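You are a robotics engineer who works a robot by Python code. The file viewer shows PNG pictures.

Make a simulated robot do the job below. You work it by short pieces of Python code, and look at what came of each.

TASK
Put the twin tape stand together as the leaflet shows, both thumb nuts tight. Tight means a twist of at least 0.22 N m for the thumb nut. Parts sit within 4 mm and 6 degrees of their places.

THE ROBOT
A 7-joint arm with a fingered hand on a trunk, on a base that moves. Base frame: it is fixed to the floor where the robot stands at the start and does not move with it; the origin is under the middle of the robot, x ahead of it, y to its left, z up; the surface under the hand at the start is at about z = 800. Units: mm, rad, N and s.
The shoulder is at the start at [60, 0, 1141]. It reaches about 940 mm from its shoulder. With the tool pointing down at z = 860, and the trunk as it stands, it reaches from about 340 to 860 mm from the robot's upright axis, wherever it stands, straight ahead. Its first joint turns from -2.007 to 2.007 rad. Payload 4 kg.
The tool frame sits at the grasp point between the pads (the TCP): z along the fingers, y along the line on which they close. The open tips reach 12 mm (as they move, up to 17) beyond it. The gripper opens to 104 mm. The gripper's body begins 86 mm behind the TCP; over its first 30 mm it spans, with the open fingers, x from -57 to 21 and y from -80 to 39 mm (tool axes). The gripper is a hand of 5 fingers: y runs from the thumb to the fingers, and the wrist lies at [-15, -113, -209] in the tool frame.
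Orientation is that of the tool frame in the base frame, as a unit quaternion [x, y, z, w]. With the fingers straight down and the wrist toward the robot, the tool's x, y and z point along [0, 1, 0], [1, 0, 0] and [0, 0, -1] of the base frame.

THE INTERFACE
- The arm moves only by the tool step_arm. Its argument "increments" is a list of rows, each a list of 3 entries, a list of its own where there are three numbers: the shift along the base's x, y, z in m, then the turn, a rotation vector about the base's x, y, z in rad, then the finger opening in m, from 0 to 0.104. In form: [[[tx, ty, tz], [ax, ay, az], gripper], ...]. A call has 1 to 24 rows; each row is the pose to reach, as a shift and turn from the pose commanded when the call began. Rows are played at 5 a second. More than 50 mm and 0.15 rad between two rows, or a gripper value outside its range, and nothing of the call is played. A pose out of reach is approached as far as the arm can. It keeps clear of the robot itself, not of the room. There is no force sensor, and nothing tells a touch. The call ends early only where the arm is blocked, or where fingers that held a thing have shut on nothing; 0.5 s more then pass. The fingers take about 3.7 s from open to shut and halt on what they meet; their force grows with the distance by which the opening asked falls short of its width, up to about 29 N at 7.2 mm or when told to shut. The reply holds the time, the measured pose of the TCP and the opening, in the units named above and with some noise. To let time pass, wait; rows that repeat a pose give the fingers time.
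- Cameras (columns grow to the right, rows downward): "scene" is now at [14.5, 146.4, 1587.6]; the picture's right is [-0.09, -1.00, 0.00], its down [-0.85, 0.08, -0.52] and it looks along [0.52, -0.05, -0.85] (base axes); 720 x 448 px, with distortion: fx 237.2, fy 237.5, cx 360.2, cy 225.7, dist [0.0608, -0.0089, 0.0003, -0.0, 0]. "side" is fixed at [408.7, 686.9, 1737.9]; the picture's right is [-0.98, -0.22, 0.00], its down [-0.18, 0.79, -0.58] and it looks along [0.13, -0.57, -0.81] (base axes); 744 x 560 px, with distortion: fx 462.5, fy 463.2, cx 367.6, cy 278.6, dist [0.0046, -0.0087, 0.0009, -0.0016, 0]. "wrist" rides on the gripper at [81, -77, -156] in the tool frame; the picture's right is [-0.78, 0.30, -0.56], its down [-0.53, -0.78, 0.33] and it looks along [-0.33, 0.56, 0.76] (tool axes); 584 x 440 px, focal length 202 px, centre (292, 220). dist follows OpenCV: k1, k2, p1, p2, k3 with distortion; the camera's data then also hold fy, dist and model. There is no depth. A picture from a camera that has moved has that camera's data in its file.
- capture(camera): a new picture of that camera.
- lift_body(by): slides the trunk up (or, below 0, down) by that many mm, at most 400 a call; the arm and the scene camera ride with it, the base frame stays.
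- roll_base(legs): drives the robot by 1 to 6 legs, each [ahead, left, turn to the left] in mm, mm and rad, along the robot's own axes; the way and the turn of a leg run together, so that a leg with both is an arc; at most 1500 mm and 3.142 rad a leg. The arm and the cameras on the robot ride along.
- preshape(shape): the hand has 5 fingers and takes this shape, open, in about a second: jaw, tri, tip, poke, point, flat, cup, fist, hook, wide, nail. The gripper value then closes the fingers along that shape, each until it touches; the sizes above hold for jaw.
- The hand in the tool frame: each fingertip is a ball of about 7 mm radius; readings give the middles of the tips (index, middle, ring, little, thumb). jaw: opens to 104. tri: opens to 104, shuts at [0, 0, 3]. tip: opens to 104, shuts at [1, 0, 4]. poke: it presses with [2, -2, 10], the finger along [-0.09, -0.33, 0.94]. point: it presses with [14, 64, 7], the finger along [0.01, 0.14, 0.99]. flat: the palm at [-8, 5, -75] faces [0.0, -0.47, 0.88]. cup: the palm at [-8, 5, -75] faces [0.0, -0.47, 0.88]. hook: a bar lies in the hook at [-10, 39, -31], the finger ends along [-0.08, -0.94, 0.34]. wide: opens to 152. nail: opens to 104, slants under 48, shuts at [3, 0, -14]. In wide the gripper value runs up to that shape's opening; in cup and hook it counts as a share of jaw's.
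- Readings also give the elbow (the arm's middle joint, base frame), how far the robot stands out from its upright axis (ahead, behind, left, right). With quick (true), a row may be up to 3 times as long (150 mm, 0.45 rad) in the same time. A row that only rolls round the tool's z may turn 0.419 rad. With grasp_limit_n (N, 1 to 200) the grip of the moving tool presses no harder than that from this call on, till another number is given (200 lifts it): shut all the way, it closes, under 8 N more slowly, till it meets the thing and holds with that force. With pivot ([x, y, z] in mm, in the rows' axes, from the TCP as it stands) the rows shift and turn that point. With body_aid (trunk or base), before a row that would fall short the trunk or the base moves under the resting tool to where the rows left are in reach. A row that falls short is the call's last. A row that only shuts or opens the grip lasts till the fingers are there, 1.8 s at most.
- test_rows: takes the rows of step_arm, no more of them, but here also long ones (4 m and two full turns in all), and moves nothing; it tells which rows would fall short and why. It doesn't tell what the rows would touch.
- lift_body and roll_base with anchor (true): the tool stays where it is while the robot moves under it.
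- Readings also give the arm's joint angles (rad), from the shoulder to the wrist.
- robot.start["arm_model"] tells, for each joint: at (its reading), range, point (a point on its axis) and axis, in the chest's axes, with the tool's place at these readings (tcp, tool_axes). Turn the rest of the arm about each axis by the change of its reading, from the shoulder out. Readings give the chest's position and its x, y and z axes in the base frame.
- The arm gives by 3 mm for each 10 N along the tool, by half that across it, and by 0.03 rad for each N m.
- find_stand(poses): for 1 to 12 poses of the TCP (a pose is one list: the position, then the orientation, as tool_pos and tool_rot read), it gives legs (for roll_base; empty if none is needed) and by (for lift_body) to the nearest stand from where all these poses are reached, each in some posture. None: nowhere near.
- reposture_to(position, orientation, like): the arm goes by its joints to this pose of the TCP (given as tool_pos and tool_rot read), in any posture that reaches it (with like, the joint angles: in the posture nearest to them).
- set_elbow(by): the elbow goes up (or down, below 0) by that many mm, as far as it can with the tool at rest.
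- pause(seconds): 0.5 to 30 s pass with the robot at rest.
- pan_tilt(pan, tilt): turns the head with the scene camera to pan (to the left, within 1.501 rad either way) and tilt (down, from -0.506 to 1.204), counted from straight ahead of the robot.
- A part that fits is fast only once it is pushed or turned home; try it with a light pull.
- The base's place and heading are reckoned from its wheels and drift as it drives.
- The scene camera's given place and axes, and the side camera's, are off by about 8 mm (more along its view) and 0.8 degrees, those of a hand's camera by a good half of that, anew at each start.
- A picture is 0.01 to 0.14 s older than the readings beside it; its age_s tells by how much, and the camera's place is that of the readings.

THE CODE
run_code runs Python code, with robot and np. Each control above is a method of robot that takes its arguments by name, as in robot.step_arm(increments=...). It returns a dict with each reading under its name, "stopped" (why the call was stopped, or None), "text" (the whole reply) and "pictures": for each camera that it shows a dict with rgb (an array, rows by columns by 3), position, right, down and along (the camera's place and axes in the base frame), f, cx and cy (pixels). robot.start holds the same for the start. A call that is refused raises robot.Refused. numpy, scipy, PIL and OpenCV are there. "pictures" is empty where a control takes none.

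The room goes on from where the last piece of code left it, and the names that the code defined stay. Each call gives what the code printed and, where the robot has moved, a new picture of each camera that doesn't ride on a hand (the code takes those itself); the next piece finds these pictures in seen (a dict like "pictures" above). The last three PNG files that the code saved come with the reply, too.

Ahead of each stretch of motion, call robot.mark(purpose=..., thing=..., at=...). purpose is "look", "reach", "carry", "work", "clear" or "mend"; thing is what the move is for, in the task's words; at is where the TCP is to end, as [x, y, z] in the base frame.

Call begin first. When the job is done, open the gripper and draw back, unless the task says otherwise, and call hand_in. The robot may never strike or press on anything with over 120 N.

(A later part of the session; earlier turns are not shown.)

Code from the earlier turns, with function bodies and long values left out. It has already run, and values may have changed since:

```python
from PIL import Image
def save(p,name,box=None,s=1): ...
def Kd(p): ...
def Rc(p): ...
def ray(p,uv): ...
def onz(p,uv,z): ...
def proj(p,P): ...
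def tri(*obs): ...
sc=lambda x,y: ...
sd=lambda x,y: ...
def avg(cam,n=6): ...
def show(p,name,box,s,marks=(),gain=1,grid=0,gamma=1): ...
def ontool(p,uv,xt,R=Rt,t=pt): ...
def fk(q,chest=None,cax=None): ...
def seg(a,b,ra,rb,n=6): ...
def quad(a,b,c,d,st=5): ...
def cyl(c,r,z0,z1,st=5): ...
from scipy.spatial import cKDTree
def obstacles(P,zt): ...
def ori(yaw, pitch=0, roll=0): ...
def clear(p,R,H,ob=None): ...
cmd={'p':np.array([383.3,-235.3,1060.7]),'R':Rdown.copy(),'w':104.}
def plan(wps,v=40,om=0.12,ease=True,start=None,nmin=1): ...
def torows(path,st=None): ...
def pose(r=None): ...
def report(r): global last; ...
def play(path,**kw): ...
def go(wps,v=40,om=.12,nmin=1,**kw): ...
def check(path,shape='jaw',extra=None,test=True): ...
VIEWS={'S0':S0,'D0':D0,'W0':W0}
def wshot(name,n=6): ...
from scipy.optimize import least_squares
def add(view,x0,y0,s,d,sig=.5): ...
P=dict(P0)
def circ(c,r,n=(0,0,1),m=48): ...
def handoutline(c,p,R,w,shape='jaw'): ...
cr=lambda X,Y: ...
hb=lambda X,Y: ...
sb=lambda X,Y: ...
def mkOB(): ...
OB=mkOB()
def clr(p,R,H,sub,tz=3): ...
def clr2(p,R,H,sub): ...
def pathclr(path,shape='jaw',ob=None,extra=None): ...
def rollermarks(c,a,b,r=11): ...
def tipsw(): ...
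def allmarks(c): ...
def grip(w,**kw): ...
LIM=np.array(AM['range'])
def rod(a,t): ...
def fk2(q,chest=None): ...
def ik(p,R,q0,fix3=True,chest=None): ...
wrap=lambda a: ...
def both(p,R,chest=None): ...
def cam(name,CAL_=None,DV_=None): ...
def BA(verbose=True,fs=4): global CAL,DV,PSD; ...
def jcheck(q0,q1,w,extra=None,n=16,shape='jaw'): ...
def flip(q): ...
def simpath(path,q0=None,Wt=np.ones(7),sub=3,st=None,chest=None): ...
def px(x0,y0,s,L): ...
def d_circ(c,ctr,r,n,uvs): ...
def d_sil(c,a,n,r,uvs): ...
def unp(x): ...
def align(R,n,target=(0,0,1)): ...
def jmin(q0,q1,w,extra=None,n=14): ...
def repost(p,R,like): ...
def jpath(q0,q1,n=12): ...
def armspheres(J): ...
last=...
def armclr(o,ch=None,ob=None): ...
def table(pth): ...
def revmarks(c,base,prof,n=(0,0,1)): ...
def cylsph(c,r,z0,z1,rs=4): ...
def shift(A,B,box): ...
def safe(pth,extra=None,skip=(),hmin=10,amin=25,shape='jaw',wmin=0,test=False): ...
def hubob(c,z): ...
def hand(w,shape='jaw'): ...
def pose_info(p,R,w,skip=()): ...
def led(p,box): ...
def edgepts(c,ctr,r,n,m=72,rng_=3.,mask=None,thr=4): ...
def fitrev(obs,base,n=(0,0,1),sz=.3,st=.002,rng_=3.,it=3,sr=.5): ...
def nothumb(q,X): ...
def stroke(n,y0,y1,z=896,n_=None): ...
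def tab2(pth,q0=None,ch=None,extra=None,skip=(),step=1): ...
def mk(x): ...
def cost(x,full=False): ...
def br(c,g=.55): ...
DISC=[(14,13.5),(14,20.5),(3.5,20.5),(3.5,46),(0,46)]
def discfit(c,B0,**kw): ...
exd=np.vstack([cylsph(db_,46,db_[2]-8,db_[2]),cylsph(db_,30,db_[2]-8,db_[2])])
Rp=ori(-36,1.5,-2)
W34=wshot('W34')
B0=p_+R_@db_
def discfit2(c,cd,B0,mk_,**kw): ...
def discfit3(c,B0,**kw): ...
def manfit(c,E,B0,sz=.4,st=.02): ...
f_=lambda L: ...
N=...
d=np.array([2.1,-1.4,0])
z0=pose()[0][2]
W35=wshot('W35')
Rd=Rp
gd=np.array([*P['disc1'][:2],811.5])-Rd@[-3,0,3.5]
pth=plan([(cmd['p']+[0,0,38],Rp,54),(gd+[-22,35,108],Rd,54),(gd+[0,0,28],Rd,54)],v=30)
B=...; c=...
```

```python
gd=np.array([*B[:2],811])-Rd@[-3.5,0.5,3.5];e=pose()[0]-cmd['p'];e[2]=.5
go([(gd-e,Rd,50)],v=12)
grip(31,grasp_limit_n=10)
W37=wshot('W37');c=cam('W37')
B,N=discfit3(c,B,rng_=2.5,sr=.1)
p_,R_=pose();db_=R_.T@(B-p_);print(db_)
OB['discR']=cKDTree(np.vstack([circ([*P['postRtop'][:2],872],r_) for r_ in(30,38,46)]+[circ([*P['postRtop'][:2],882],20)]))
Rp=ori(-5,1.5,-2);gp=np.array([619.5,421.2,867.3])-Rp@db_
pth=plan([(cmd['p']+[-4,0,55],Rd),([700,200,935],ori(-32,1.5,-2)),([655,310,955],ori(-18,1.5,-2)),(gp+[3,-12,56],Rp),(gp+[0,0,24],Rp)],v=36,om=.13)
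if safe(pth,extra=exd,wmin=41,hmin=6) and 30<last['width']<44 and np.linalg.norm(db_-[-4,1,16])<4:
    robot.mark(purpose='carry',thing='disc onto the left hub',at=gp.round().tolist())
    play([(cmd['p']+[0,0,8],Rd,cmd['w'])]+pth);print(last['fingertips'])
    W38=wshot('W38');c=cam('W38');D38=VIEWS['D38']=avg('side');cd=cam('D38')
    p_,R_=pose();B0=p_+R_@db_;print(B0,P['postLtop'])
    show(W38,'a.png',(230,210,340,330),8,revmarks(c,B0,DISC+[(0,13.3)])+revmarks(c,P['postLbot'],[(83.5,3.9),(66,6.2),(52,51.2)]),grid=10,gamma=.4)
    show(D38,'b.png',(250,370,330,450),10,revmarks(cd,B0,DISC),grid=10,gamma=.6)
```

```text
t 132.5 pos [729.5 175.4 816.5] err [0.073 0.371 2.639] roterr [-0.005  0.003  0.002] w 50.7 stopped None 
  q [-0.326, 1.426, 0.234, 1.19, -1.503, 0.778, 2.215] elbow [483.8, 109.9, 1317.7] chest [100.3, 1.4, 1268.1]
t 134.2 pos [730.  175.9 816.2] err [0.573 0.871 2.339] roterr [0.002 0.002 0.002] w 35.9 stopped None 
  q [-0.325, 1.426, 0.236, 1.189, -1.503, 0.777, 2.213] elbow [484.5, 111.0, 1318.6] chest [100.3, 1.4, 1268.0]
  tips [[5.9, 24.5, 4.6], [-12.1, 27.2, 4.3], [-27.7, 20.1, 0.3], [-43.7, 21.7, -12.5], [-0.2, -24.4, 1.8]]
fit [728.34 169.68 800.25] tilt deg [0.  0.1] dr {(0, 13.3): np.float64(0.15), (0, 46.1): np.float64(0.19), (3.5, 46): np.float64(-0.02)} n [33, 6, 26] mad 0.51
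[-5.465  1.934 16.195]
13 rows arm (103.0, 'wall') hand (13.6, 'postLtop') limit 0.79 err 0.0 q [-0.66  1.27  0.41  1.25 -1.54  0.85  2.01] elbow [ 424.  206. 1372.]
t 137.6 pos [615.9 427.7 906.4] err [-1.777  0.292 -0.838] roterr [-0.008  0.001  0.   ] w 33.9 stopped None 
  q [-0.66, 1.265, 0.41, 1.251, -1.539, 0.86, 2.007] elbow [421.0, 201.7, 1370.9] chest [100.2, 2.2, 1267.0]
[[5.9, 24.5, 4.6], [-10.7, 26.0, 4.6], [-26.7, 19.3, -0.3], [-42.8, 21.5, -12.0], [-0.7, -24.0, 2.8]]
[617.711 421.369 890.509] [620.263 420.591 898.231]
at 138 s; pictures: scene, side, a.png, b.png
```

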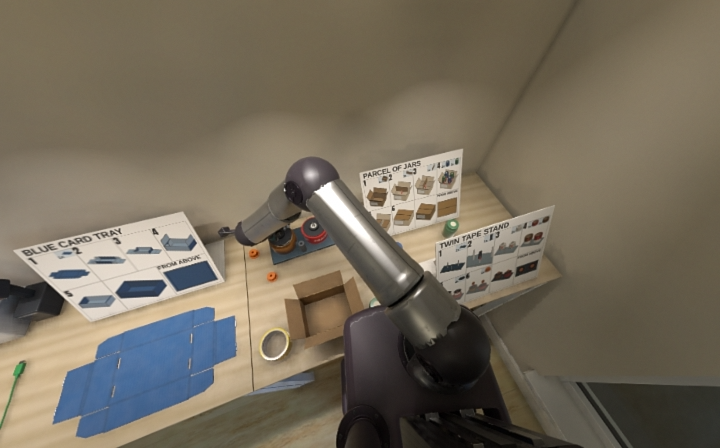

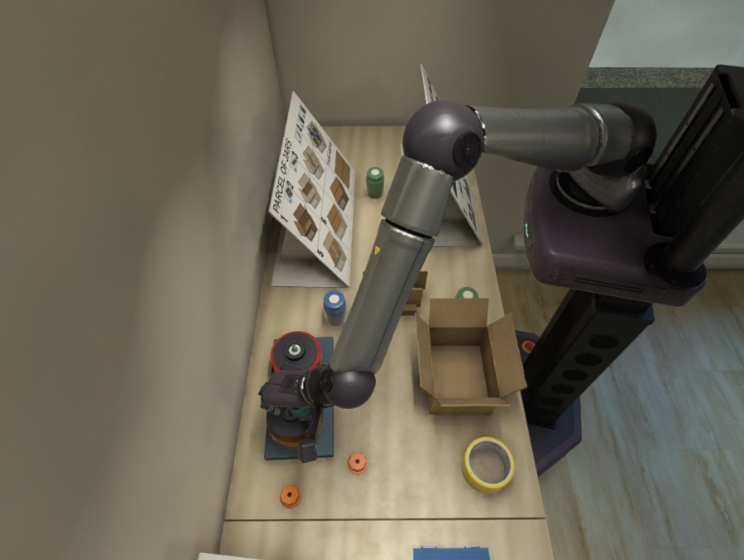

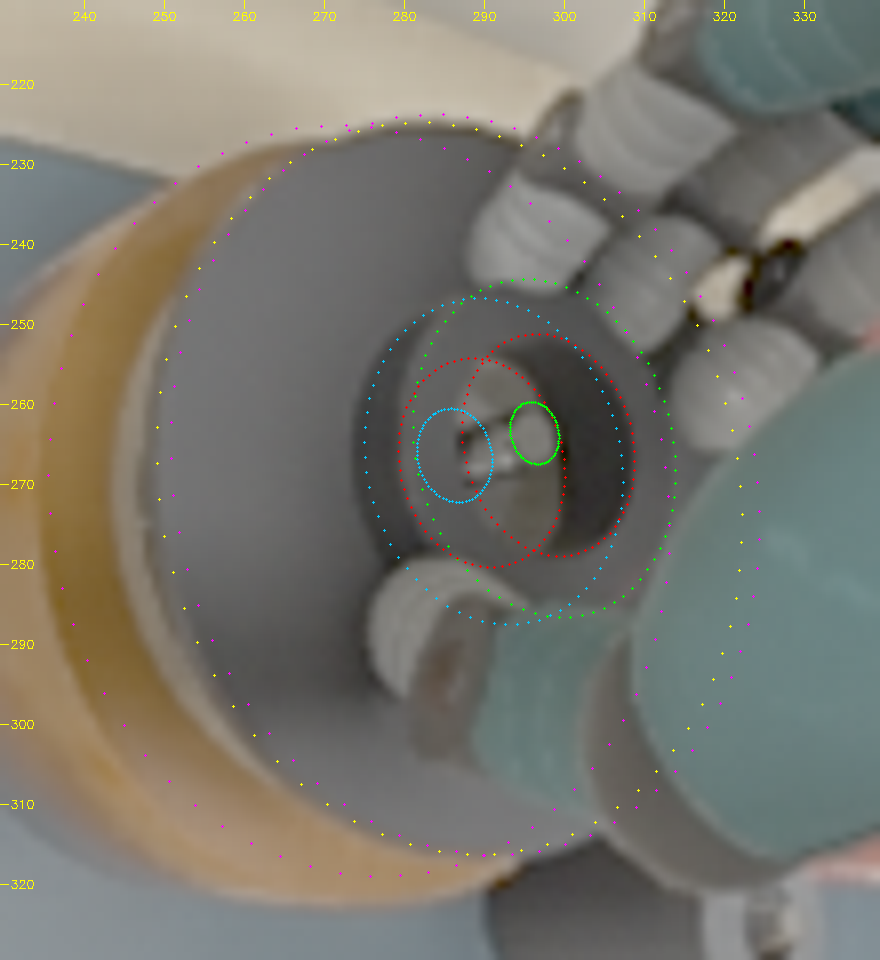

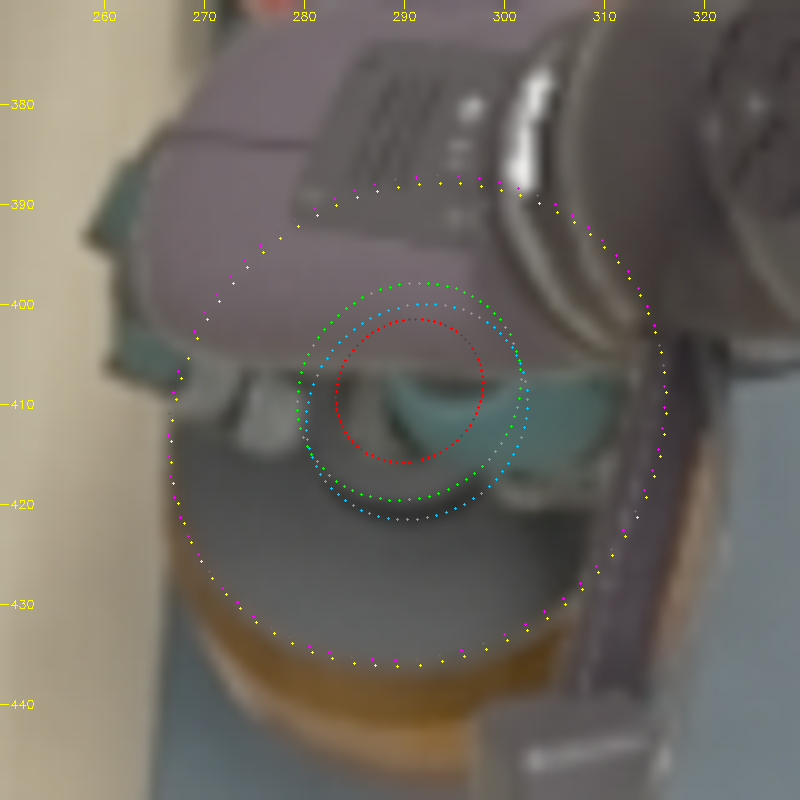

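```python
d=np.array([1.9,-1.1,0]);z0=pose()[0][2]
go([(cmd['p']+d+[0,0,-4],Rp),(cmd['p']+d+[0,0,-16],Rp)],v=6)
if (pose()[0]-cmd['p'])[2]<2.5:
    go([(cmd['p']+[0,0,-7.5],Rp)],v=6)
    print('went down',z0-pose()[0][2])
    if z0-pose()[0][2]>19.5:
        robot.mark(purpose='clear',thing='left disc',at=(cmd['p']+[0,0,40]).round().tolist());grip(52)
W39=wshot('W39');c=cam('W39');D39=VIEWS['D39']=avg('side')
show(W39,'a.png',(220,200,350,330),6,revmarks(c,P['postLbot']+[0,0,52],DISC)+revmarks(c,P['postLbot'],[(83.5,3.9),(66,6.2)]),grid=10,gamma=.45)
def octa(c0,z,r,a): t=np.radians(a+45*np.arange(8));V=np.c_[c0[0]+r*np.cos(t),c0[1]+r*np.sin(t),np.full(8,z)];return np.vstack([V[i]+(V[(i+1)%8]-V[i])*s for i in range(8) for s in np.arange(0,1,.2)])
c=cam('W5')
for q_ in px(60,330,3,[(672,135),(697,163),(699,218),(672,270),(631,293),(601,263),(602,198),(632,143)]): X=onz(c,q_,819.7)-P['nut2'];print(np.hypot(*X[:2]).round(1),np.degrees(np.arctan2(X[1],X[0])).round(1)%45)
ims=[]
for v,n,s_ in(('W5','nut2',40),('W5','nut1',30),('W6','nut2',20),('W17','nut1',20),('D39','nut2',15),('D39','nut1',15)):
    c=cam(v);u=proj(c,[*P[n][:2],810])[0].round().astype(int)
    ims.append(show(c,None,(u[0]-s_,u[1]-s_,u[0]+s_,u[1]+s_),240//s_,revmarks(c,[*P[n][:2],800],[(19.7,4),(19.7,17),(3.5,20),(0,20)]),gamma=.7));print(v,n,u-s_,240//s_)
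Image.fromarray(np.vstack([np.hstack(ims[:3]),np.hstack(ims[3:])])).save('b.png')
```

```text
t 139.1 pos [618.4 427.3 890.1] err [-1.177  0.992 -1.138] roterr [-0.004  0.002  0.002] w 33.9 stopped None 
  q [-0.667, 1.299, 0.396, 1.227, -1.55, 0.846, 2.019] elbow [423.3, 209.6, 1359.4] chest [100.2, 2.2, 1267.0]
t 139.9 pos [618.9 426.7 886.5] err [-0.677  0.392  2.762] roterr [-0.009  0.002  0.002] w 33.9 stopped None 
  q [-0.67, 1.314, 0.391, 1.215, -1.552, 0.841, 2.023] elbow [423.0, 212.9, 1358.1] chest [100.0, 2.1, 1267.1]
went down 19.899999999999977
t 141.4 pos [619.1 427.  884.3] err [-0.477  0.692  0.562] roterr [-0.009  0.005  0.002] w 53.7 stopped None 
  q [-0.668, 1.316, 0.391, 1.215, -1.552, 0.841, 2.021] elbow [426.8, 210.2, 1355.5] chest [100.1, 2.0, 1267.0]
  tips [[5.8, 32.5, 3.8], [-10.8, 33.3, 3.9], [-27.4, 33.4, -0.4], [-42.9, 34.5, -11.9], [-0.1, -36.7, 3.1]]
15.5 21.299999999999997
15.4 25.0
14.9 24.9
14.1 22.3
15.3 21.200000000000003
15.4 23.799999999999997
15.2 22.400000000000006
16.1 21.19999999999999
W5 nut2 [231 355] 6
W5 nut1 [346 348] 8
W6 nut2 [286 263] 12
W17 nut1 [224 182] 12
D39 nut2 [342 447] 16
D39 nut1 [275 480] 16
at 141 s; pictures: scene, side, a.png, b.png
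```

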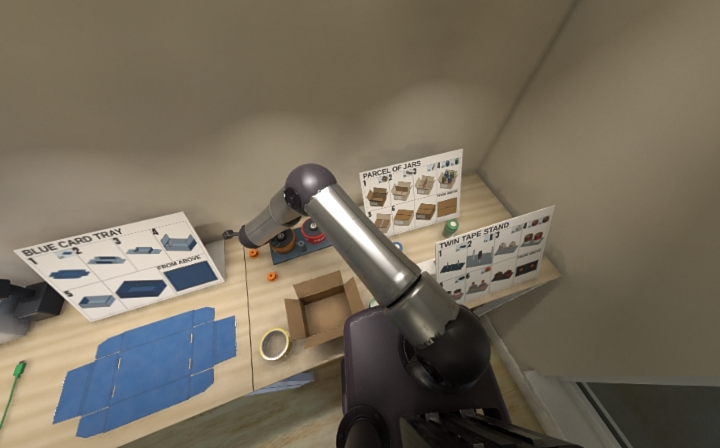

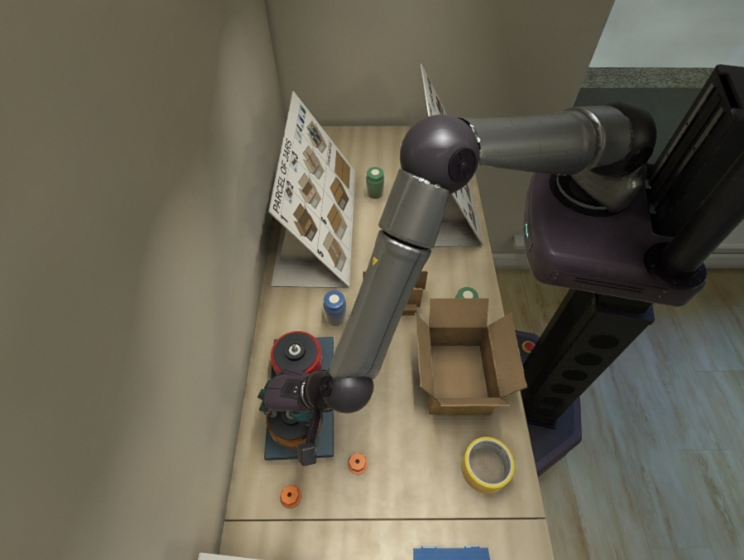

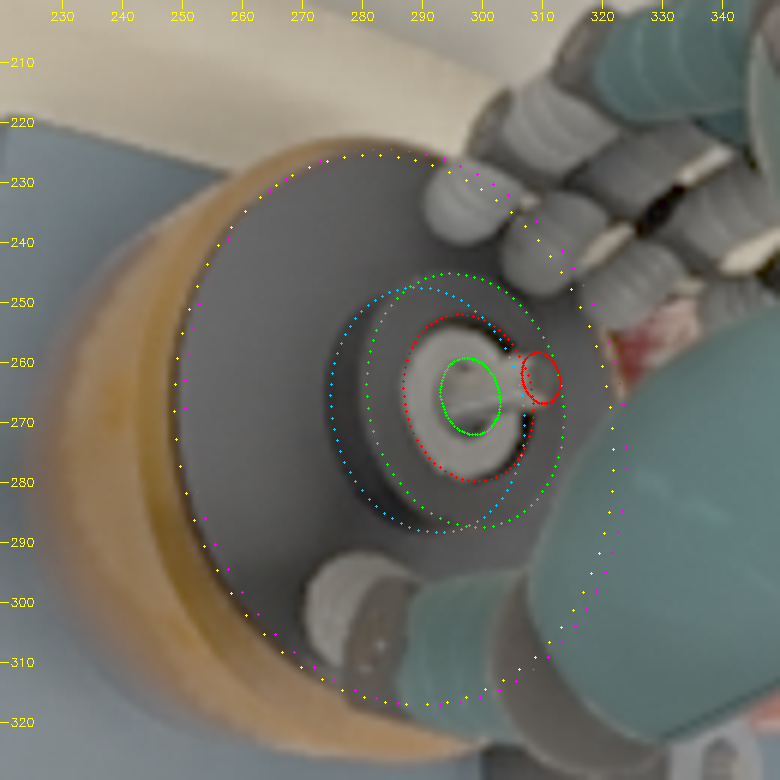

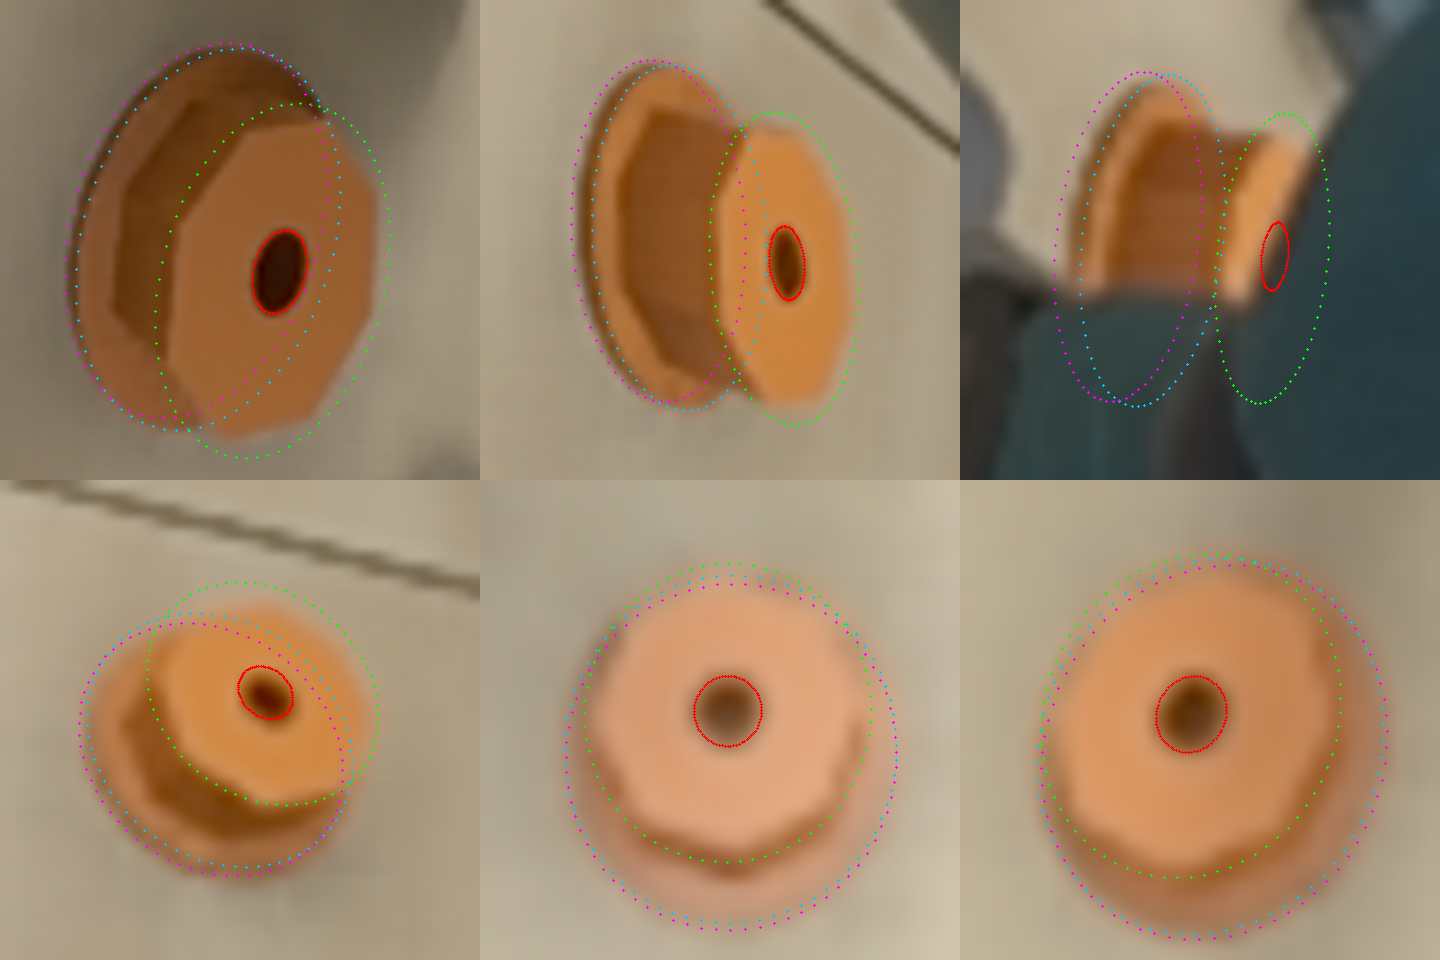

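```python
VIEWS['D40']=avg('side',10)
c=cam('D40')
ims=[]
for n in ['nut1','nut2']:
    u=proj(c,P[n])[0].astype(int);print(n,u)
    ims.append(show(c,None,(u[0]-25,u[1]-25,u[0]+25,u[1]+25),12,[proj(c,octa(P[n],819.7,15.3,22.7))][:0],gamma=.7))
Image.fromarray(np.hstack(ims)).save('a.png')
show(c,'b.png',(100,60,560,400),3,gamma=.7)
w=wshot('W40');c=cam('W40');show(c,'c.png',(0,0,584,440),2,[proj(c,octa(P[n],819.7,15.3,22.7)) for n in ['nut1','nut2']],gamma=.6)
```

```text
nut1 [288 494]
nut2 [357 460]
at 141 s; pictures: a.png, b.png, c.png
```

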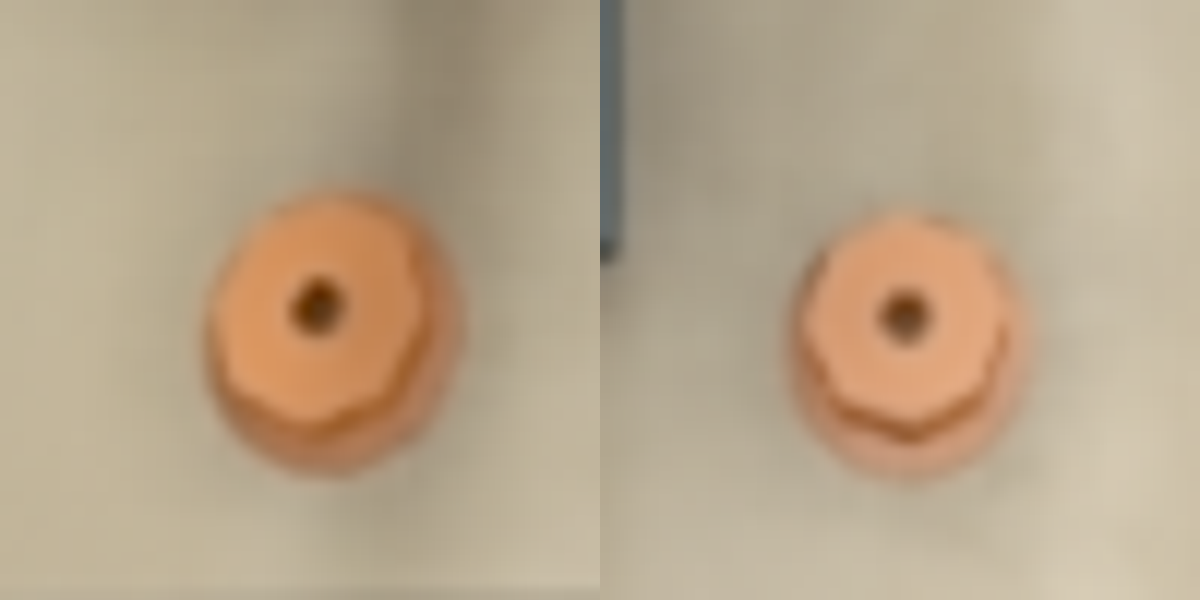

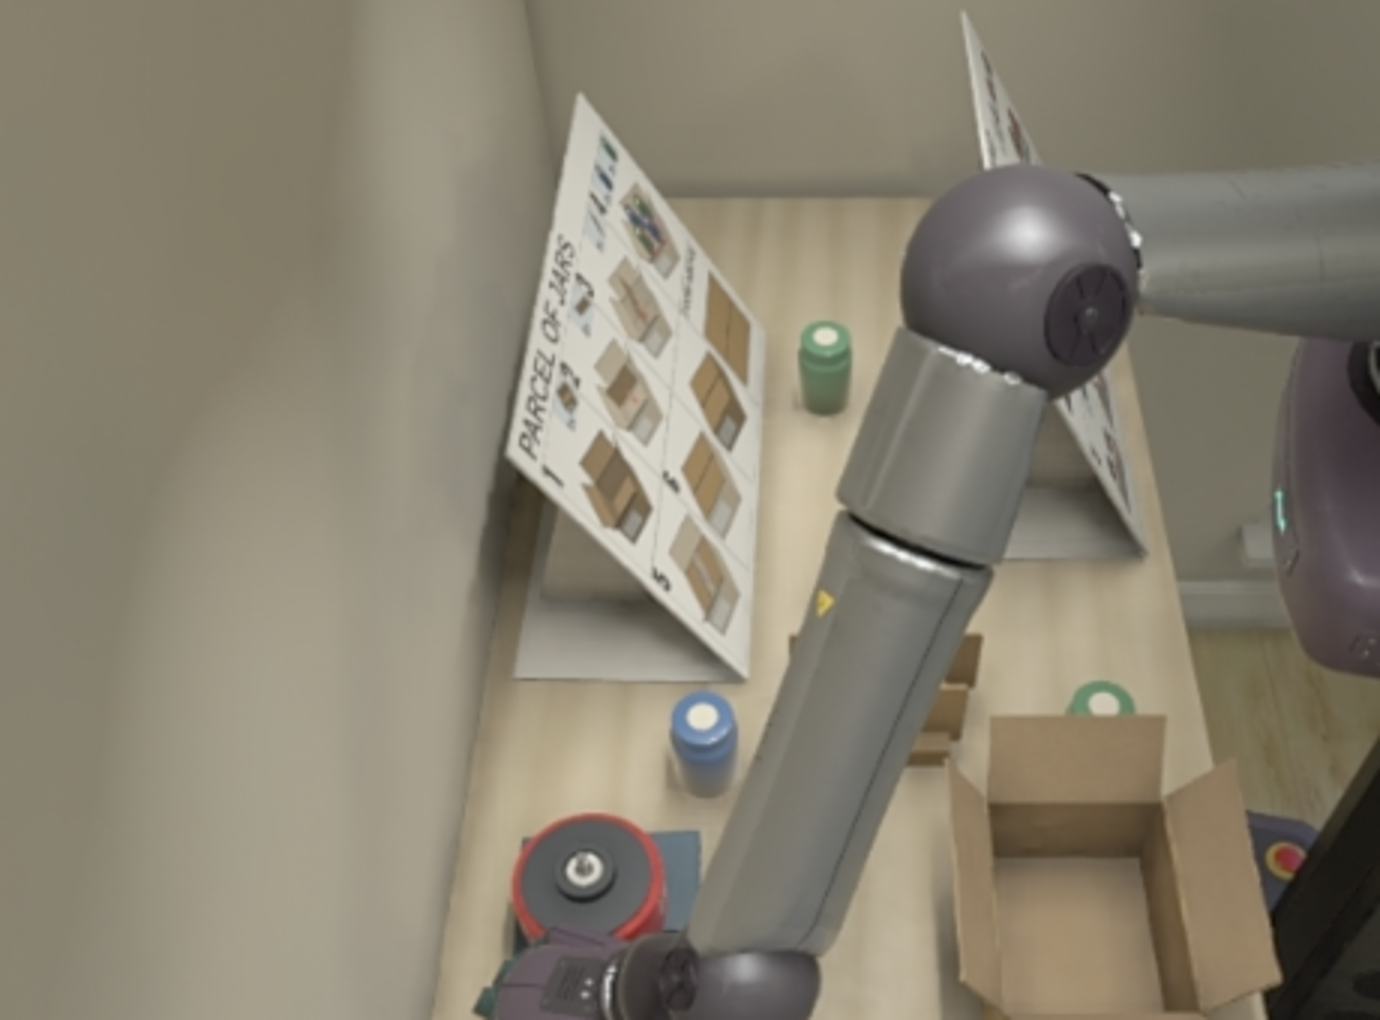

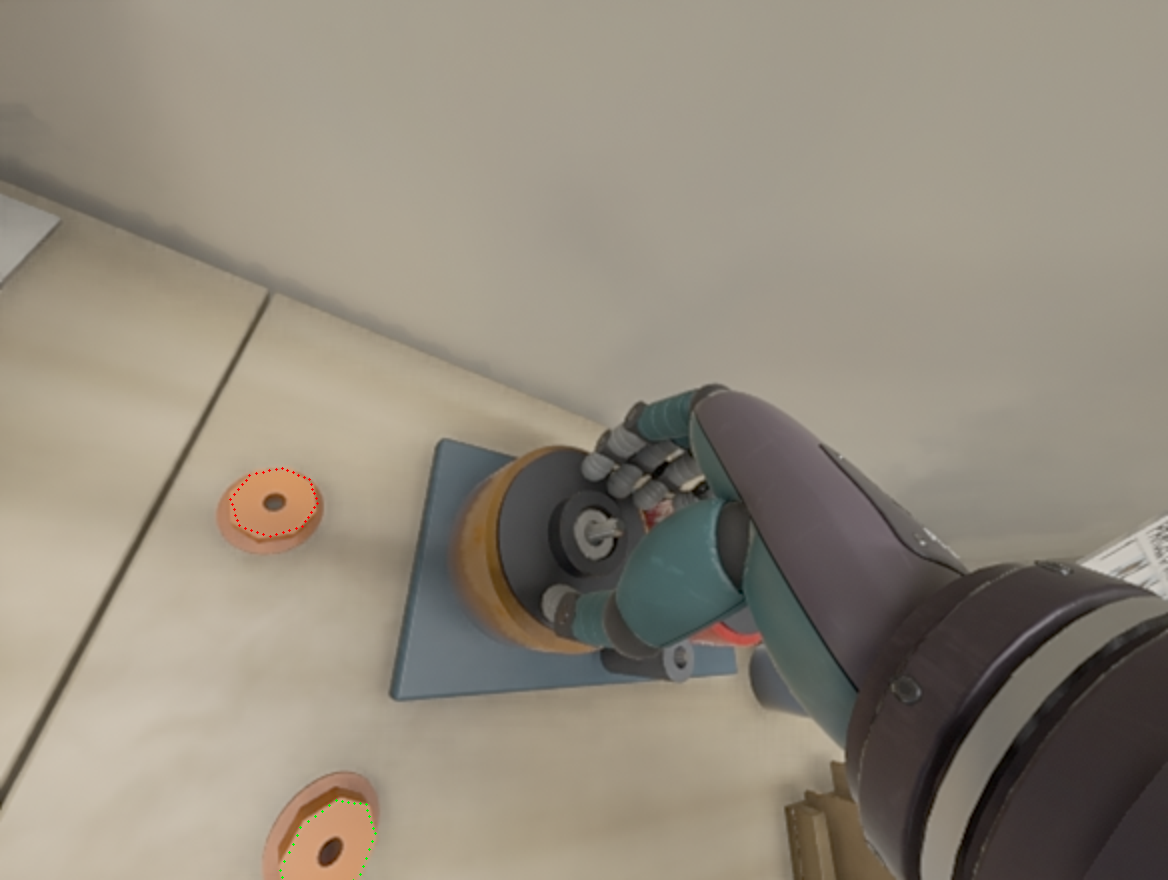

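```python
c=cam('W40')
a=show(c,None,(100,222,172,286),10,[],gamma=.9)
b=show(c,None,(100,222,172,286),10,[proj(c,octa(P['nut1'],819.7,15.3,22.7))],gamma=.9)
Image.fromarray(np.hstack([a,b])).save('a.png')
show(c,'b.png',(265,235,330,300),14,[],gamma=.6)
print([k for k in VIEWS.keys()])
```

```text
['S0', 'D0', 'W0', 'W1', 'S1', 'D1', 'W2', 'S2', 'D2', 'W3', 'W4', 'W5', 'D5', 'S5', 'W6', 'D6', 'W7', 'W8', 'D8', 'D9', 'W9', 'S9', 'W10', 'D10', 'S10', 'W11', 'D11', 'W12', 'W13', 'W14', 'D14', 'S14', 'W15', 'W16', 'D16', 'W17', 'D17', 'W18', 'D18', 'S18', 'W19', 'W20', 'D20', 'W21', 'W22', 'D22', 'W23', 'W24', 'D24', 'S24', 'W25', 'D25', 'S25', 'W26', 'S26', 'W27', 'D27', 'W28', 'W29', 'D29', 'W30', 'W31', 'W32', 'D32', 'W33', 'W34', 'D34', 'W35', 'W36', 'W37', 'W38', 'D38', 'W39', 'D39', 'D40', 'W40']
at 141 s; pictures: a.png, b.png
```

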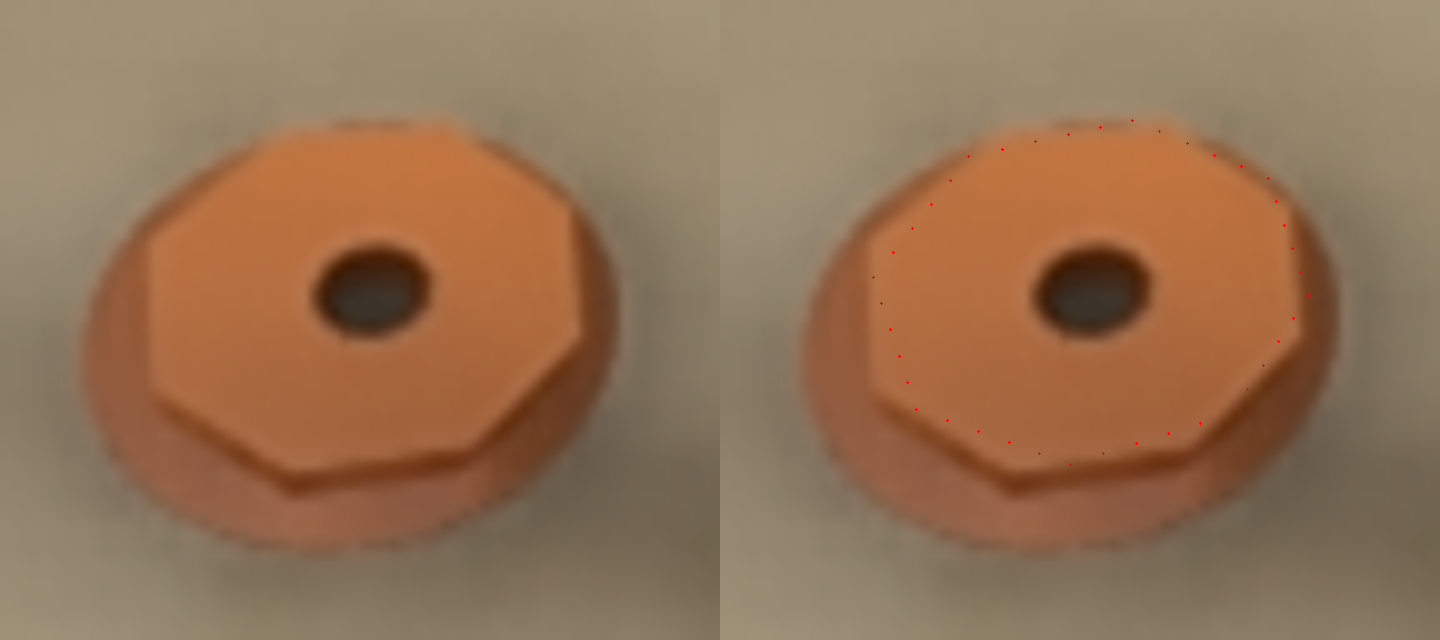

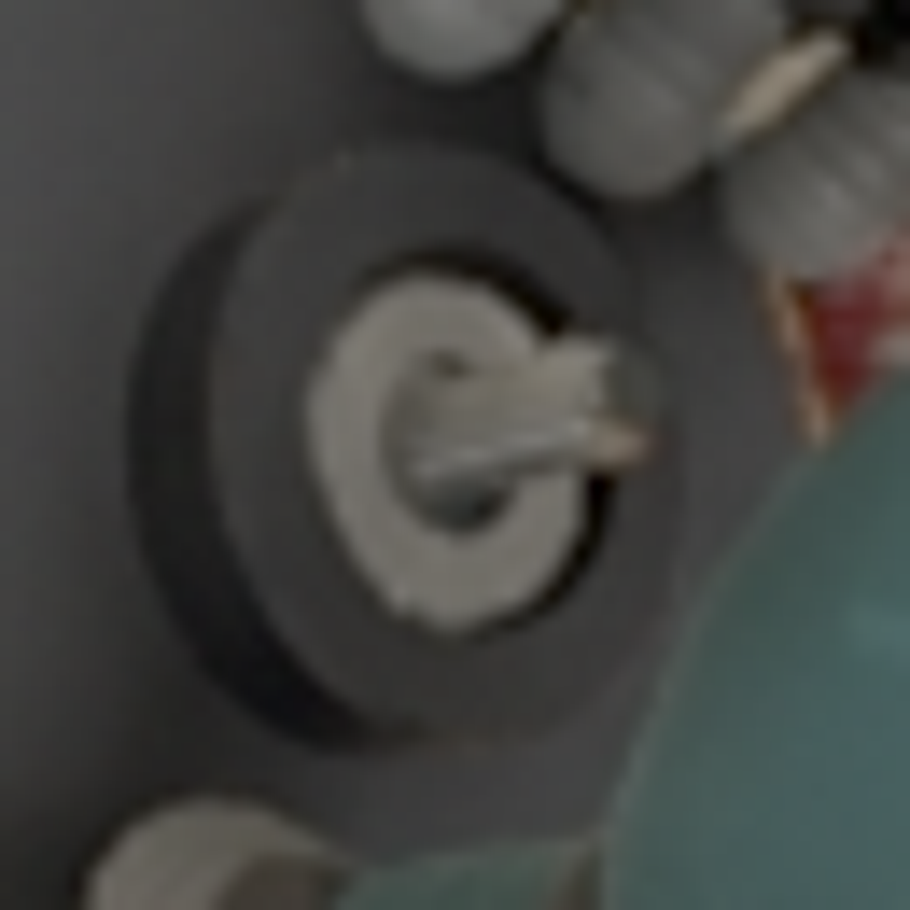

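```python
print(LIM.T)
V=np.array([onz(c,u,819.7) for u in px(100,222,10,[(450,120),(572,205),(582,335),(470,445),(292,472),(152,390),(148,238),(275,135)])])
m=V.mean(0);print(m,np.linalg.norm(V-m,axis=1),np.degrees(np.arctan2(*(V-m).T[1::-1]))%45)
CEN=np.array([-2.5,0,3.5])
def at(c0,yaw,w=40,pitch=0,roll=0):
    R=ori(yaw,pitch,roll);return (np.array(c0,float)-R@CEN,R,w)
def seq(nut,post,yp,y0,y1,n=5,st=None):
    st=st or cmd;N=P[nut][:2];Q=P[post][:2]
    A=plan([(st['p']+[0,0,40],st['R']),at([*N,915],yp),at([*N,812],yp)],start=st)
    s=lambda A:dict(p=A[-1][0],R=A[-1][1],w=A[-1][2])
    B=plan([at([*N,930],yp),at([*Q,945],y0),at([*Q,910],y0)],start=s(A))
    S=[]
    for i in range(n):
        S.append(stroke(post,y0,y1,900))
        if i<n-1: S.append(stroke(post,y1,y0,900))
    return [A,B]+S
def summ(segs,q0=None,ch=None):
    q=np.array(last['joint angles']) if q0 is None else q0
    for s_ in segs:
        o=simpath(s_,q,chest=ch);Q=np.array([q]+[x[0] for x in o]);q=Q[-1]
        E=np.array([fk2(x,ch)[2][3] for x in Q])
        print(len(s_),'q',q.round(2),'q3',Q[:,2].min().round(2),Q[:,2].max().round(2),'min|q6|',np.abs(Q[:,5]).min().round(2),'maxdq',np.abs(np.diff(Q,axis=0)).max().round(2),'lim',np.minimum(Q-LIM[:,0],LIM[:,1]-Q).min().round(2),'elb path',np.linalg.norm(np.diff(E,axis=0),axis=1).sum().round(),armclr(o,ch),round(max(x[1] for x in o),3))
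    return q
q=summ(seq('nut2','postRtop',45,90,-45,4))
```

```text
[[-1.955 -0.314 -2.566  0.035 -2.862 -2.007 -3.002]
 [ 1.955  2.705  2.566  2.653  2.862  2.007  3.002]]
[590.509 547.772 819.7  ] [16.207 16.06  16.089 15.899 15.996 16.112 16.085 15.911] [11.084 10.536 10.677 10.699 10.857 11.812  9.887 11.472]
13 q [-0.62  1.4   0.47  1.5  -2.47  0.52  2.18] q3 0.39 0.47 min|q6| 0.47 maxdq 0.11 lim 0.4 elb path 189.0 (40.9, 'fflap') 0.001
13 q [-0.02  1.27  0.52  1.3  -2.86 -0.52  1.5 ] q3 0.43 0.53 min|q6| 0.06 maxdq 0.16 lim 0.0 elb path 351.0 (58.6, 'fflap') 0.001
17 q [-0.41  1.3   0.54  1.25 -1.43  1.16  2.34] q3 0.45 0.54 min|q6| 0.0 maxdq 0.13 lim 0.0 elb path 183.0 (77.0, 'wall') 0.001
17 q [-0.02  1.29  0.52  1.28 -2.86 -0.52  1.49] q3 0.45 0.54 min|q6| 0.0 maxdq 0.14 lim 0.0 elb path 177.0 (77.0, 'wall') 0.001
17 q [-0.41  1.3   0.54  1.25 -1.43  1.16  2.34] q3 0.45 0.54 min|q6| 0.0 maxdq 0.13 lim 0.0 elb path 175.0 (77.0, 'wall') 0.001
17 q [-0.02  1.29  0.52  1.28 -2.86 -0.52  1.49] q3 0.45 0.54 min|q6| 0.0 maxdq 0.14 lim 0.0 elb path 177.0 (77.0, 'wall') 0.001
17 q [-0.41  1.3   0.54  1.25 -1.43  1.16  2.34] q3 0.45 0.54 min|q6| 0.0 maxdq 0.13 lim 0.0 elb path 175.0 (77.0, 'wall') 0.001
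17 q [-0.02  1.29  0.52  1.28 -2.86 -0.52  1.49] q3 0.45 0.54 min|q6| 0.0 maxdq 0.14 lim 0.0 elb path 177.0 (77.0, 'wall') 0.001
17 q [-0.41  1.3   0.54  1.25 -1.43  1.16  2.34] q3 0.45 0.54 min|q6| 0.0 maxdq 0.13 lim 0.0 elb path 175.0 (77.0, 'wall') 0.001
at 141 s; pictures: none, as the robot has not moved
```

```python
ch0=np.array(last['chest position'])
for dx,dz in [(-100,0),(-100,-60),(-100,-125),(-140,-60),(0,-60),(-50,-125)]:
    print('--- dx,dz',dx,dz)
    ch=ch0+[dx,0,dz]
    q=simpath(plan([(cmd['p']+[0,0,40-dz*.5],cmd['R'])]))[-1][0]
    st=dict(p=cmd['p']+[dx,0,dz*.5],R=cmd['R'],w=52)
    S1=seq('nut2','postRtop',45,90,-45,2,st)
    S1[0]=S1[0][2:]
    q=summ(S1,q,ch)
    e=S1[-1][-1];q=summ(seq('nut1','postLtop',33,90,-45,2,dict(p=e[0],R=e[1],w=40)),q,ch)
```

```text
--- dx,dz -100 0
11 q [-0.51  1.46  0.48  1.25 -2.24  0.33  1.81] q3 0.4 0.48 min|q6| 0.28 maxdq 0.13 lim 0.62 elb path 140.0 (40.9, 'fflap') 0.001
13 q [-0.35  1.42 -0.16  0.76 -2.17 -0.98  1.33] q3 -0.17 0.48 min|q6| 0.08 maxdq 0.26 lim 0.62 elb path 315.0 (58.6, 'fflap') 0.0
17 q [-0.92  1.96 -2.02  0.72 -1.57 -1.26  3.  ] q3 -2.02 -0.11 min|q6| 0.13 maxdq 0.42 lim 0.0 elb path 533.0 (77.0, 'wall') 1.047
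17 q [-0.64  1.69 -1.22  0.74 -1.09 -1.36  1.3 ] q3 -2.02 -1.14 min|q6| 0.56 maxdq 0.31 lim 0.0 elb path 332.0 (77.2, 'wall') 1.047
17 q [-0.92  1.96 -2.02  0.72 -1.57 -1.26  3.  ] q3 -2.02 -1.14 min|q6| 0.56 maxdq 0.3 lim 0.0 elb path 333.0 (77.2, 'wall') 1.047
17 q [-0.97  1.93 -1.54  0.3  -1.58 -0.58  3.  ] q3 -2.02 -1.37 min|q6| 0.58 maxdq 0.12 lim 0.0 elb path 238.0 (84.9, 'fflap') 1.019
14 q [-0.78  1.66 -1.12  0.63 -1.21 -1.2   1.51] q3 -1.54 -1.12 min|q6| 0.58 maxdq 0.25 lim 0.0 elb path 265.0 (83.8, 'wall') 0.15
17 q [-1.37  2.38 -2.27  1.87 -1.27 -2.01  3.  ] q3 -2.27 -1.09 min|q6| 0.58 maxdq 1.75 lim 0.0 elb path 635.0 (57.4, 'nflap') 2.037
17 q [-0.19  1.71  1.23  0.61 -0.78  0.86 -1.07] q3 -2.32 1.23 min|q6| 0.19 maxdq 2.53 lim 0.0 elb path 770.0 (83.7, 'wall') 1.344
17 q [-0.82  1.71 -0.23  0.17 -0.43  1.33  1.76] q3 -0.24 1.23 min|q6| 0.2 maxdq 0.31 lim 0.14 elb path 451.0 (83.7, 'wall') 0.001
--- dx,dz -100 -60
11 q [-0.48  1.32  0.51  1.36 -2.07  0.34  1.67] q3 0.44 0.51 min|q6| 0.32 maxdq 0.17 lim 0.79 elb path 152.0 (40.9, 'fflap') 0.001
13 q [ 0.13  1.63  1.38  0.84 -0.91  1.01 -1.08] q3 0.48 1.38 min|q6| 0.3 maxdq 0.41 lim 0.79 elb path 420.0 (58.6, 'fflap') 0.001
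17 q [-0.53  1.28  0.21  0.9  -0.99  1.08  1.91] q3 0.21 1.38 min|q6| 0.27 maxdq 0.34 lim 0.79 elb path 390.0 (64.1, 'twin') 0.001
17 q [ 0.12  1.65  1.38  0.83 -0.92  1.01 -1.09] q3 0.21 1.38 min|q6| 0.27 maxdq 0.34 lim 0.79 elb path 385.0 (63.8, 'twin') 0.001
17 q [-0.52  1.28  0.23  0.9  -1.01  1.08  1.92] q3 0.23 1.38 min|q6| 0.28 maxdq 0.34 lim 0.79 elb path 382.0 (63.8, 'twin') 0.001
17 q [-0.67  1.61  0.57  0.55 -1.16  0.52  0.79] q3 0.23 0.58 min|q6| 0.52 maxdq 0.15 lim 0.52 elb path 230.0 (inf, 'rflap') 0.001
14 q [-0.14  1.61  1.29  0.72 -0.85  0.92 -0.95] q3 0.56 1.29 min|q6| 0.52 maxdq 0.22 lim 0.52 elb path 307.0 (83.8, 'wall') 0.001
17 q [-0.78  1.52  0.12  0.39 -0.8   1.33  1.81] q3 0.12 1.29 min|q6| 0.34 maxdq 0.3 lim 0.35 elb path 401.0 (83.7, 'wall') 0.001
17 q [-0.14  1.62  1.29  0.71 -0.86  0.91 -0.97] q3 0.12 1.29 min|q6| 0.34 maxdq 0.3 lim 0.35 elb path 396.0 (83.7, 'wall') 0.001
17 q [-0.78  1.52  0.14  0.39 -0.81  1.34  1.81] q3 0.13 1.29 min|q6| 0.35 maxdq 0.3 lim 0.35 elb path 393.0 (83.7, 'wall') 0.001
--- dx,dz -100 -125
11 q [-0.46  1.17  0.54  1.44 -1.83  0.34  1.46] q3 0.46 0.67 min|q6| 0.34 maxdq 0.15 lim 1.03 elb path 164.0 (40.9, 'fflap') 0.001
13 q [ 0.15  1.53  1.4   0.87 -0.89  1.08 -1.02] q3 0.54 1.41 min|q6| 0.34 maxdq 0.33 lim 0.84 elb path 362.0 (41.1, 'twin') 0.0
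17 q [-0.46  1.17  0.36  0.94 -1.08  1.19  1.88] q3 0.36 1.4 min|q6| 0.42 maxdq 0.29 lim 0.82 elb path 363.0 (36.9, 'twin') 0.001
17 q [ 0.14  1.54  1.39  0.87 -0.89  1.07 -1.03] q3 0.36 1.39 min|q6| 0.42 maxdq 0.29 lim 0.82 elb path 357.0 (37.2, 'twin') 0.001
17 q [-0.47  1.17  0.35  0.94 -1.07  1.18  1.88] q3 0.35 1.39 min|q6| 0.42 maxdq 0.29 lim 0.82 elb path 358.0 (37.2, 'twin') 0.001
17 q [-0.61  1.47  0.64  0.69 -1.23  0.59  0.82] q3 0.35 0.69 min|q6| 0.59 maxdq 0.14 lim 0.65 elb path 209.0 (95.5, 'fflap') 0.001
14 q [-0.12  1.51  1.32  0.76 -0.86  0.99 -0.89] q3 0.64 1.33 min|q6| 0.59 maxdq 0.21 lim 0.65 elb path 272.0 (83.8, 'wall') 0.001
17 q [-0.74  1.39  0.29  0.47 -0.95  1.41  1.8 ] q3 0.29 1.32 min|q6| 0.48 maxdq 0.27 lim 0.43 elb path 371.0 (83.7, 'wall') 0.001
17 q [-0.12  1.52  1.32  0.76 -0.86  0.98 -0.9 ] q3 0.29 1.32 min|q6| 0.47 maxdq 0.27 lim 0.43 elb path 365.0 (83.7, 'wall') 0.001
17 q [-0.74  1.39  0.29  0.47 -0.95  1.41  1.8 ] q3 0.29 1.32 min|q6| 0.48 maxdq 0.27 lim 0.43 elb path 366.0 (83.7, 'wall') 0.001
--- dx,dz -140 -60
11 q [-0.47  1.35  0.48  1.23 -1.82  0.27  1.39] q3 0.44 0.58 min|q6| 0.27 maxdq 0.19 lim 1.04 elb path 158.0 (40.9, 'fflap') 0.001
13 q [-0.02  1.66  1.43  0.51 -0.88  1.14 -1.23] q3 0.48 1.43 min|q6| 0.27 maxdq 0.37 lim 0.47 elb path 368.0 (58.6, 'fflap') 0.001
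17 q [-0.47  1.41  0.36  0.65 -1.1   1.18  1.8 ] q3 0.36 1.43 min|q6| 0.41 maxdq 0.31 lim 0.45 elb path 368.0 (77.0, 'wall') 0.001
17 q [-0.02  1.68  1.43  0.49 -0.88  1.14 -1.24] q3 0.36 1.43 min|q6| 0.41 maxdq 0.31 lim 0.45 elb path 362.0 (77.0, 'wall') 0.001
17 q [-0.47  1.41  0.36  0.65 -1.1   1.18  1.8 ] q3 0.36 1.43 min|q6| 0.41 maxdq 0.31 lim 0.45 elb path 362.0 (77.0, 'wall') 0.001
17 q [-0.77  1.83  0.84  0.03 -1.04  0.68  0.32] q3 0.36 0.84 min|q6| 0.65 maxdq 0.17 lim 0.0 elb path 289.0 (66.1, 'fflap') 0.033
14 q [-0.3   1.66  1.34  0.33 -0.8   1.08 -1.14] q3 0.74 1.34 min|q6| 0.65 maxdq 0.21 lim 0.0 elb path 322.0 (83.8, 'wall') 0.001
17 q [-0.77  1.72  0.3   0.03 -0.95  1.48  1.59] q3 0.29 1.35 min|q6| 0.46 maxdq 0.3 lim 0.0 elb path 418.0 (83.8, 'wall') 0.391
17 q [-0.31  1.68  1.34  0.31 -0.79  1.07 -1.16] q3 0.27 1.34 min|q6| 0.45 maxdq 0.34 lim 0.0 elb path 412.0 (83.8, 'wall') 0.391
17 q [-0.77  1.72  0.3   0.03 -0.94  1.48  1.59] q3 0.28 1.34 min|q6| 0.46 maxdq 0.3 lim 0.0 elb path 411.0 (83.8, 'wall') 0.392
--- dx,dz 0 -60
11 q [-0.58  1.25  0.52  1.61 -2.33  0.52  2.06] q3 0.44 0.52 min|q6| 0.44 maxdq 0.13 lim 0.54 elb path 177.0 (40.9, 'fflap') 0.001
13 q [-0.2   1.06  0.22  1.36 -2.42 -0.67  1.29] q3 0.21 0.52 min|q6| 0.06 maxdq 0.16 lim 0.44 elb path 273.0 (58.6, 'fflap') 0.001
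17 q [-0.34  1.21  0.66  1.32 -1.44  1.25  2.29] q3 0.22 0.66 min|q6| 0.03 maxdq 0.18 lim 0.45 elb path 177.0 (77.0, 'wall') 0.001
17 q [-0.22  1.08  0.19  1.35 -2.37 -0.67  1.26] q3 0.19 0.66 min|q6| 0.04 maxdq 0.18 lim 0.49 elb path 178.0 (77.1, 'wall') 0.001
17 q [-0.32  1.22  0.7   1.32 -1.47  1.28  2.3 ] q3 0.19 0.7 min|q6| 0.04 maxdq 0.2 lim 0.49 elb path 188.0 (77.1, 'wall') 0.001
17 q [-0.58  1.51  0.77  1.01 -1.83  0.65  1.4 ] q3 0.7 0.85 min|q6| 0.65 maxdq 0.11 lim 0.71 elb path 221.0 (inf, 'rflap') 0.001
14 q [ 0.03  1.58  1.32  1.24 -1.17  0.75 -0.55] q3 0.77 1.34 min|q6| 0.54 maxdq 0.26 lim 0.98 elb path 322.0 (83.8, 'wall') 0.001
17 q [-0.55  1.42  0.89  0.95 -1.55  1.52  2.25] q3 0.87 1.32 min|q6| 0.42 maxdq 0.38 lim 0.49 elb path 297.0 (83.7, 'wall') 0.001
17 q [ 0.03  1.58  1.3   1.23 -1.15  0.73 -0.56] q3 0.87 1.3 min|q6| 0.41 maxdq 0.39 lim 0.49 elb path 287.0 (83.7, 'wall') 0.001
17 q [-0.58  1.39  0.81  0.95 -1.48  1.48  2.24] q3 0.8 1.3 min|q6| 0.38 maxdq 0.39 lim 0.53 elb path 302.0 (83.7, 'wall') 0.001
--- dx,dz -50 -125
11 q [-0.49  1.13  0.56  1.57 -2.02  0.42  1.72] q3 0.46 0.62 min|q6| 0.4 maxdq 0.17 lim 0.84 elb path 173.0 (40.9, 'fflap') 0.001
13 q [ 0.26  1.48  1.37  1.15 -0.92  0.96 -0.88] q3 0.55 1.39 min|q6| 0.37 maxdq 0.36 lim 0.84 elb path 418.0 (40.2, 'twin') 0.001
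17 q [-0.53  1.06  0.27  1.17 -1.02  1.11  2.  ] q3 0.27 1.37 min|q6| 0.29 maxdq 0.32 lim 0.89 elb path 394.0 (35.0, 'twin') 0.001
17 q [ 0.25  1.5   1.36  1.15 -0.92  0.95 -0.89] q3 0.27 1.36 min|q6| 0.28 maxdq 0.32 lim 0.89 elb path 389.0 (35.1, 'twin') 0.001
17 q [-0.53  1.06  0.27  1.17 -1.02  1.11  2.  ] q3 0.27 1.36 min|q6| 0.29 maxdq 0.32 lim 0.89 elb path 389.0 (35.1, 'twin') 0.001
17 q [-0.66  1.35  0.5   0.93 -1.29  0.52  1.09] q3 0.27 0.58 min|q6| 0.52 maxdq 0.13 lim 0.87 elb path 201.0 (inf, 'rflap') 0.001
14 q [-0.03  1.45  1.28  1.05 -0.9   0.86 -0.73] q3 0.5 1.29 min|q6| 0.52 maxdq 0.22 lim 0.89 elb path 310.0 (83.8, 'wall') 0.001
17 q [-0.79  1.23  0.19  0.78 -0.86  1.32  1.95] q3 0.19 1.28 min|q6| 0.36 maxdq 0.29 lim 0.69 elb path 385.0 (83.7, 'wall') 0.001
17 q [-0.03  1.46  1.28  1.04 -0.9   0.85 -0.73] q3 0.19 1.28 min|q6| 0.36 maxdq 0.29 lim 0.69 elb path 380.0 (83.7, 'wall') 0.001
17 q [-0.79  1.23  0.19  0.78 -0.86  1.32  1.95] q3 0.19 1.28 min|q6| 0.36 maxdq 0.29 lim 0.69 elb path 380.0 (83.7, 'wall') 0.001
at 141 s; pictures: none, as the robot has not moved
```

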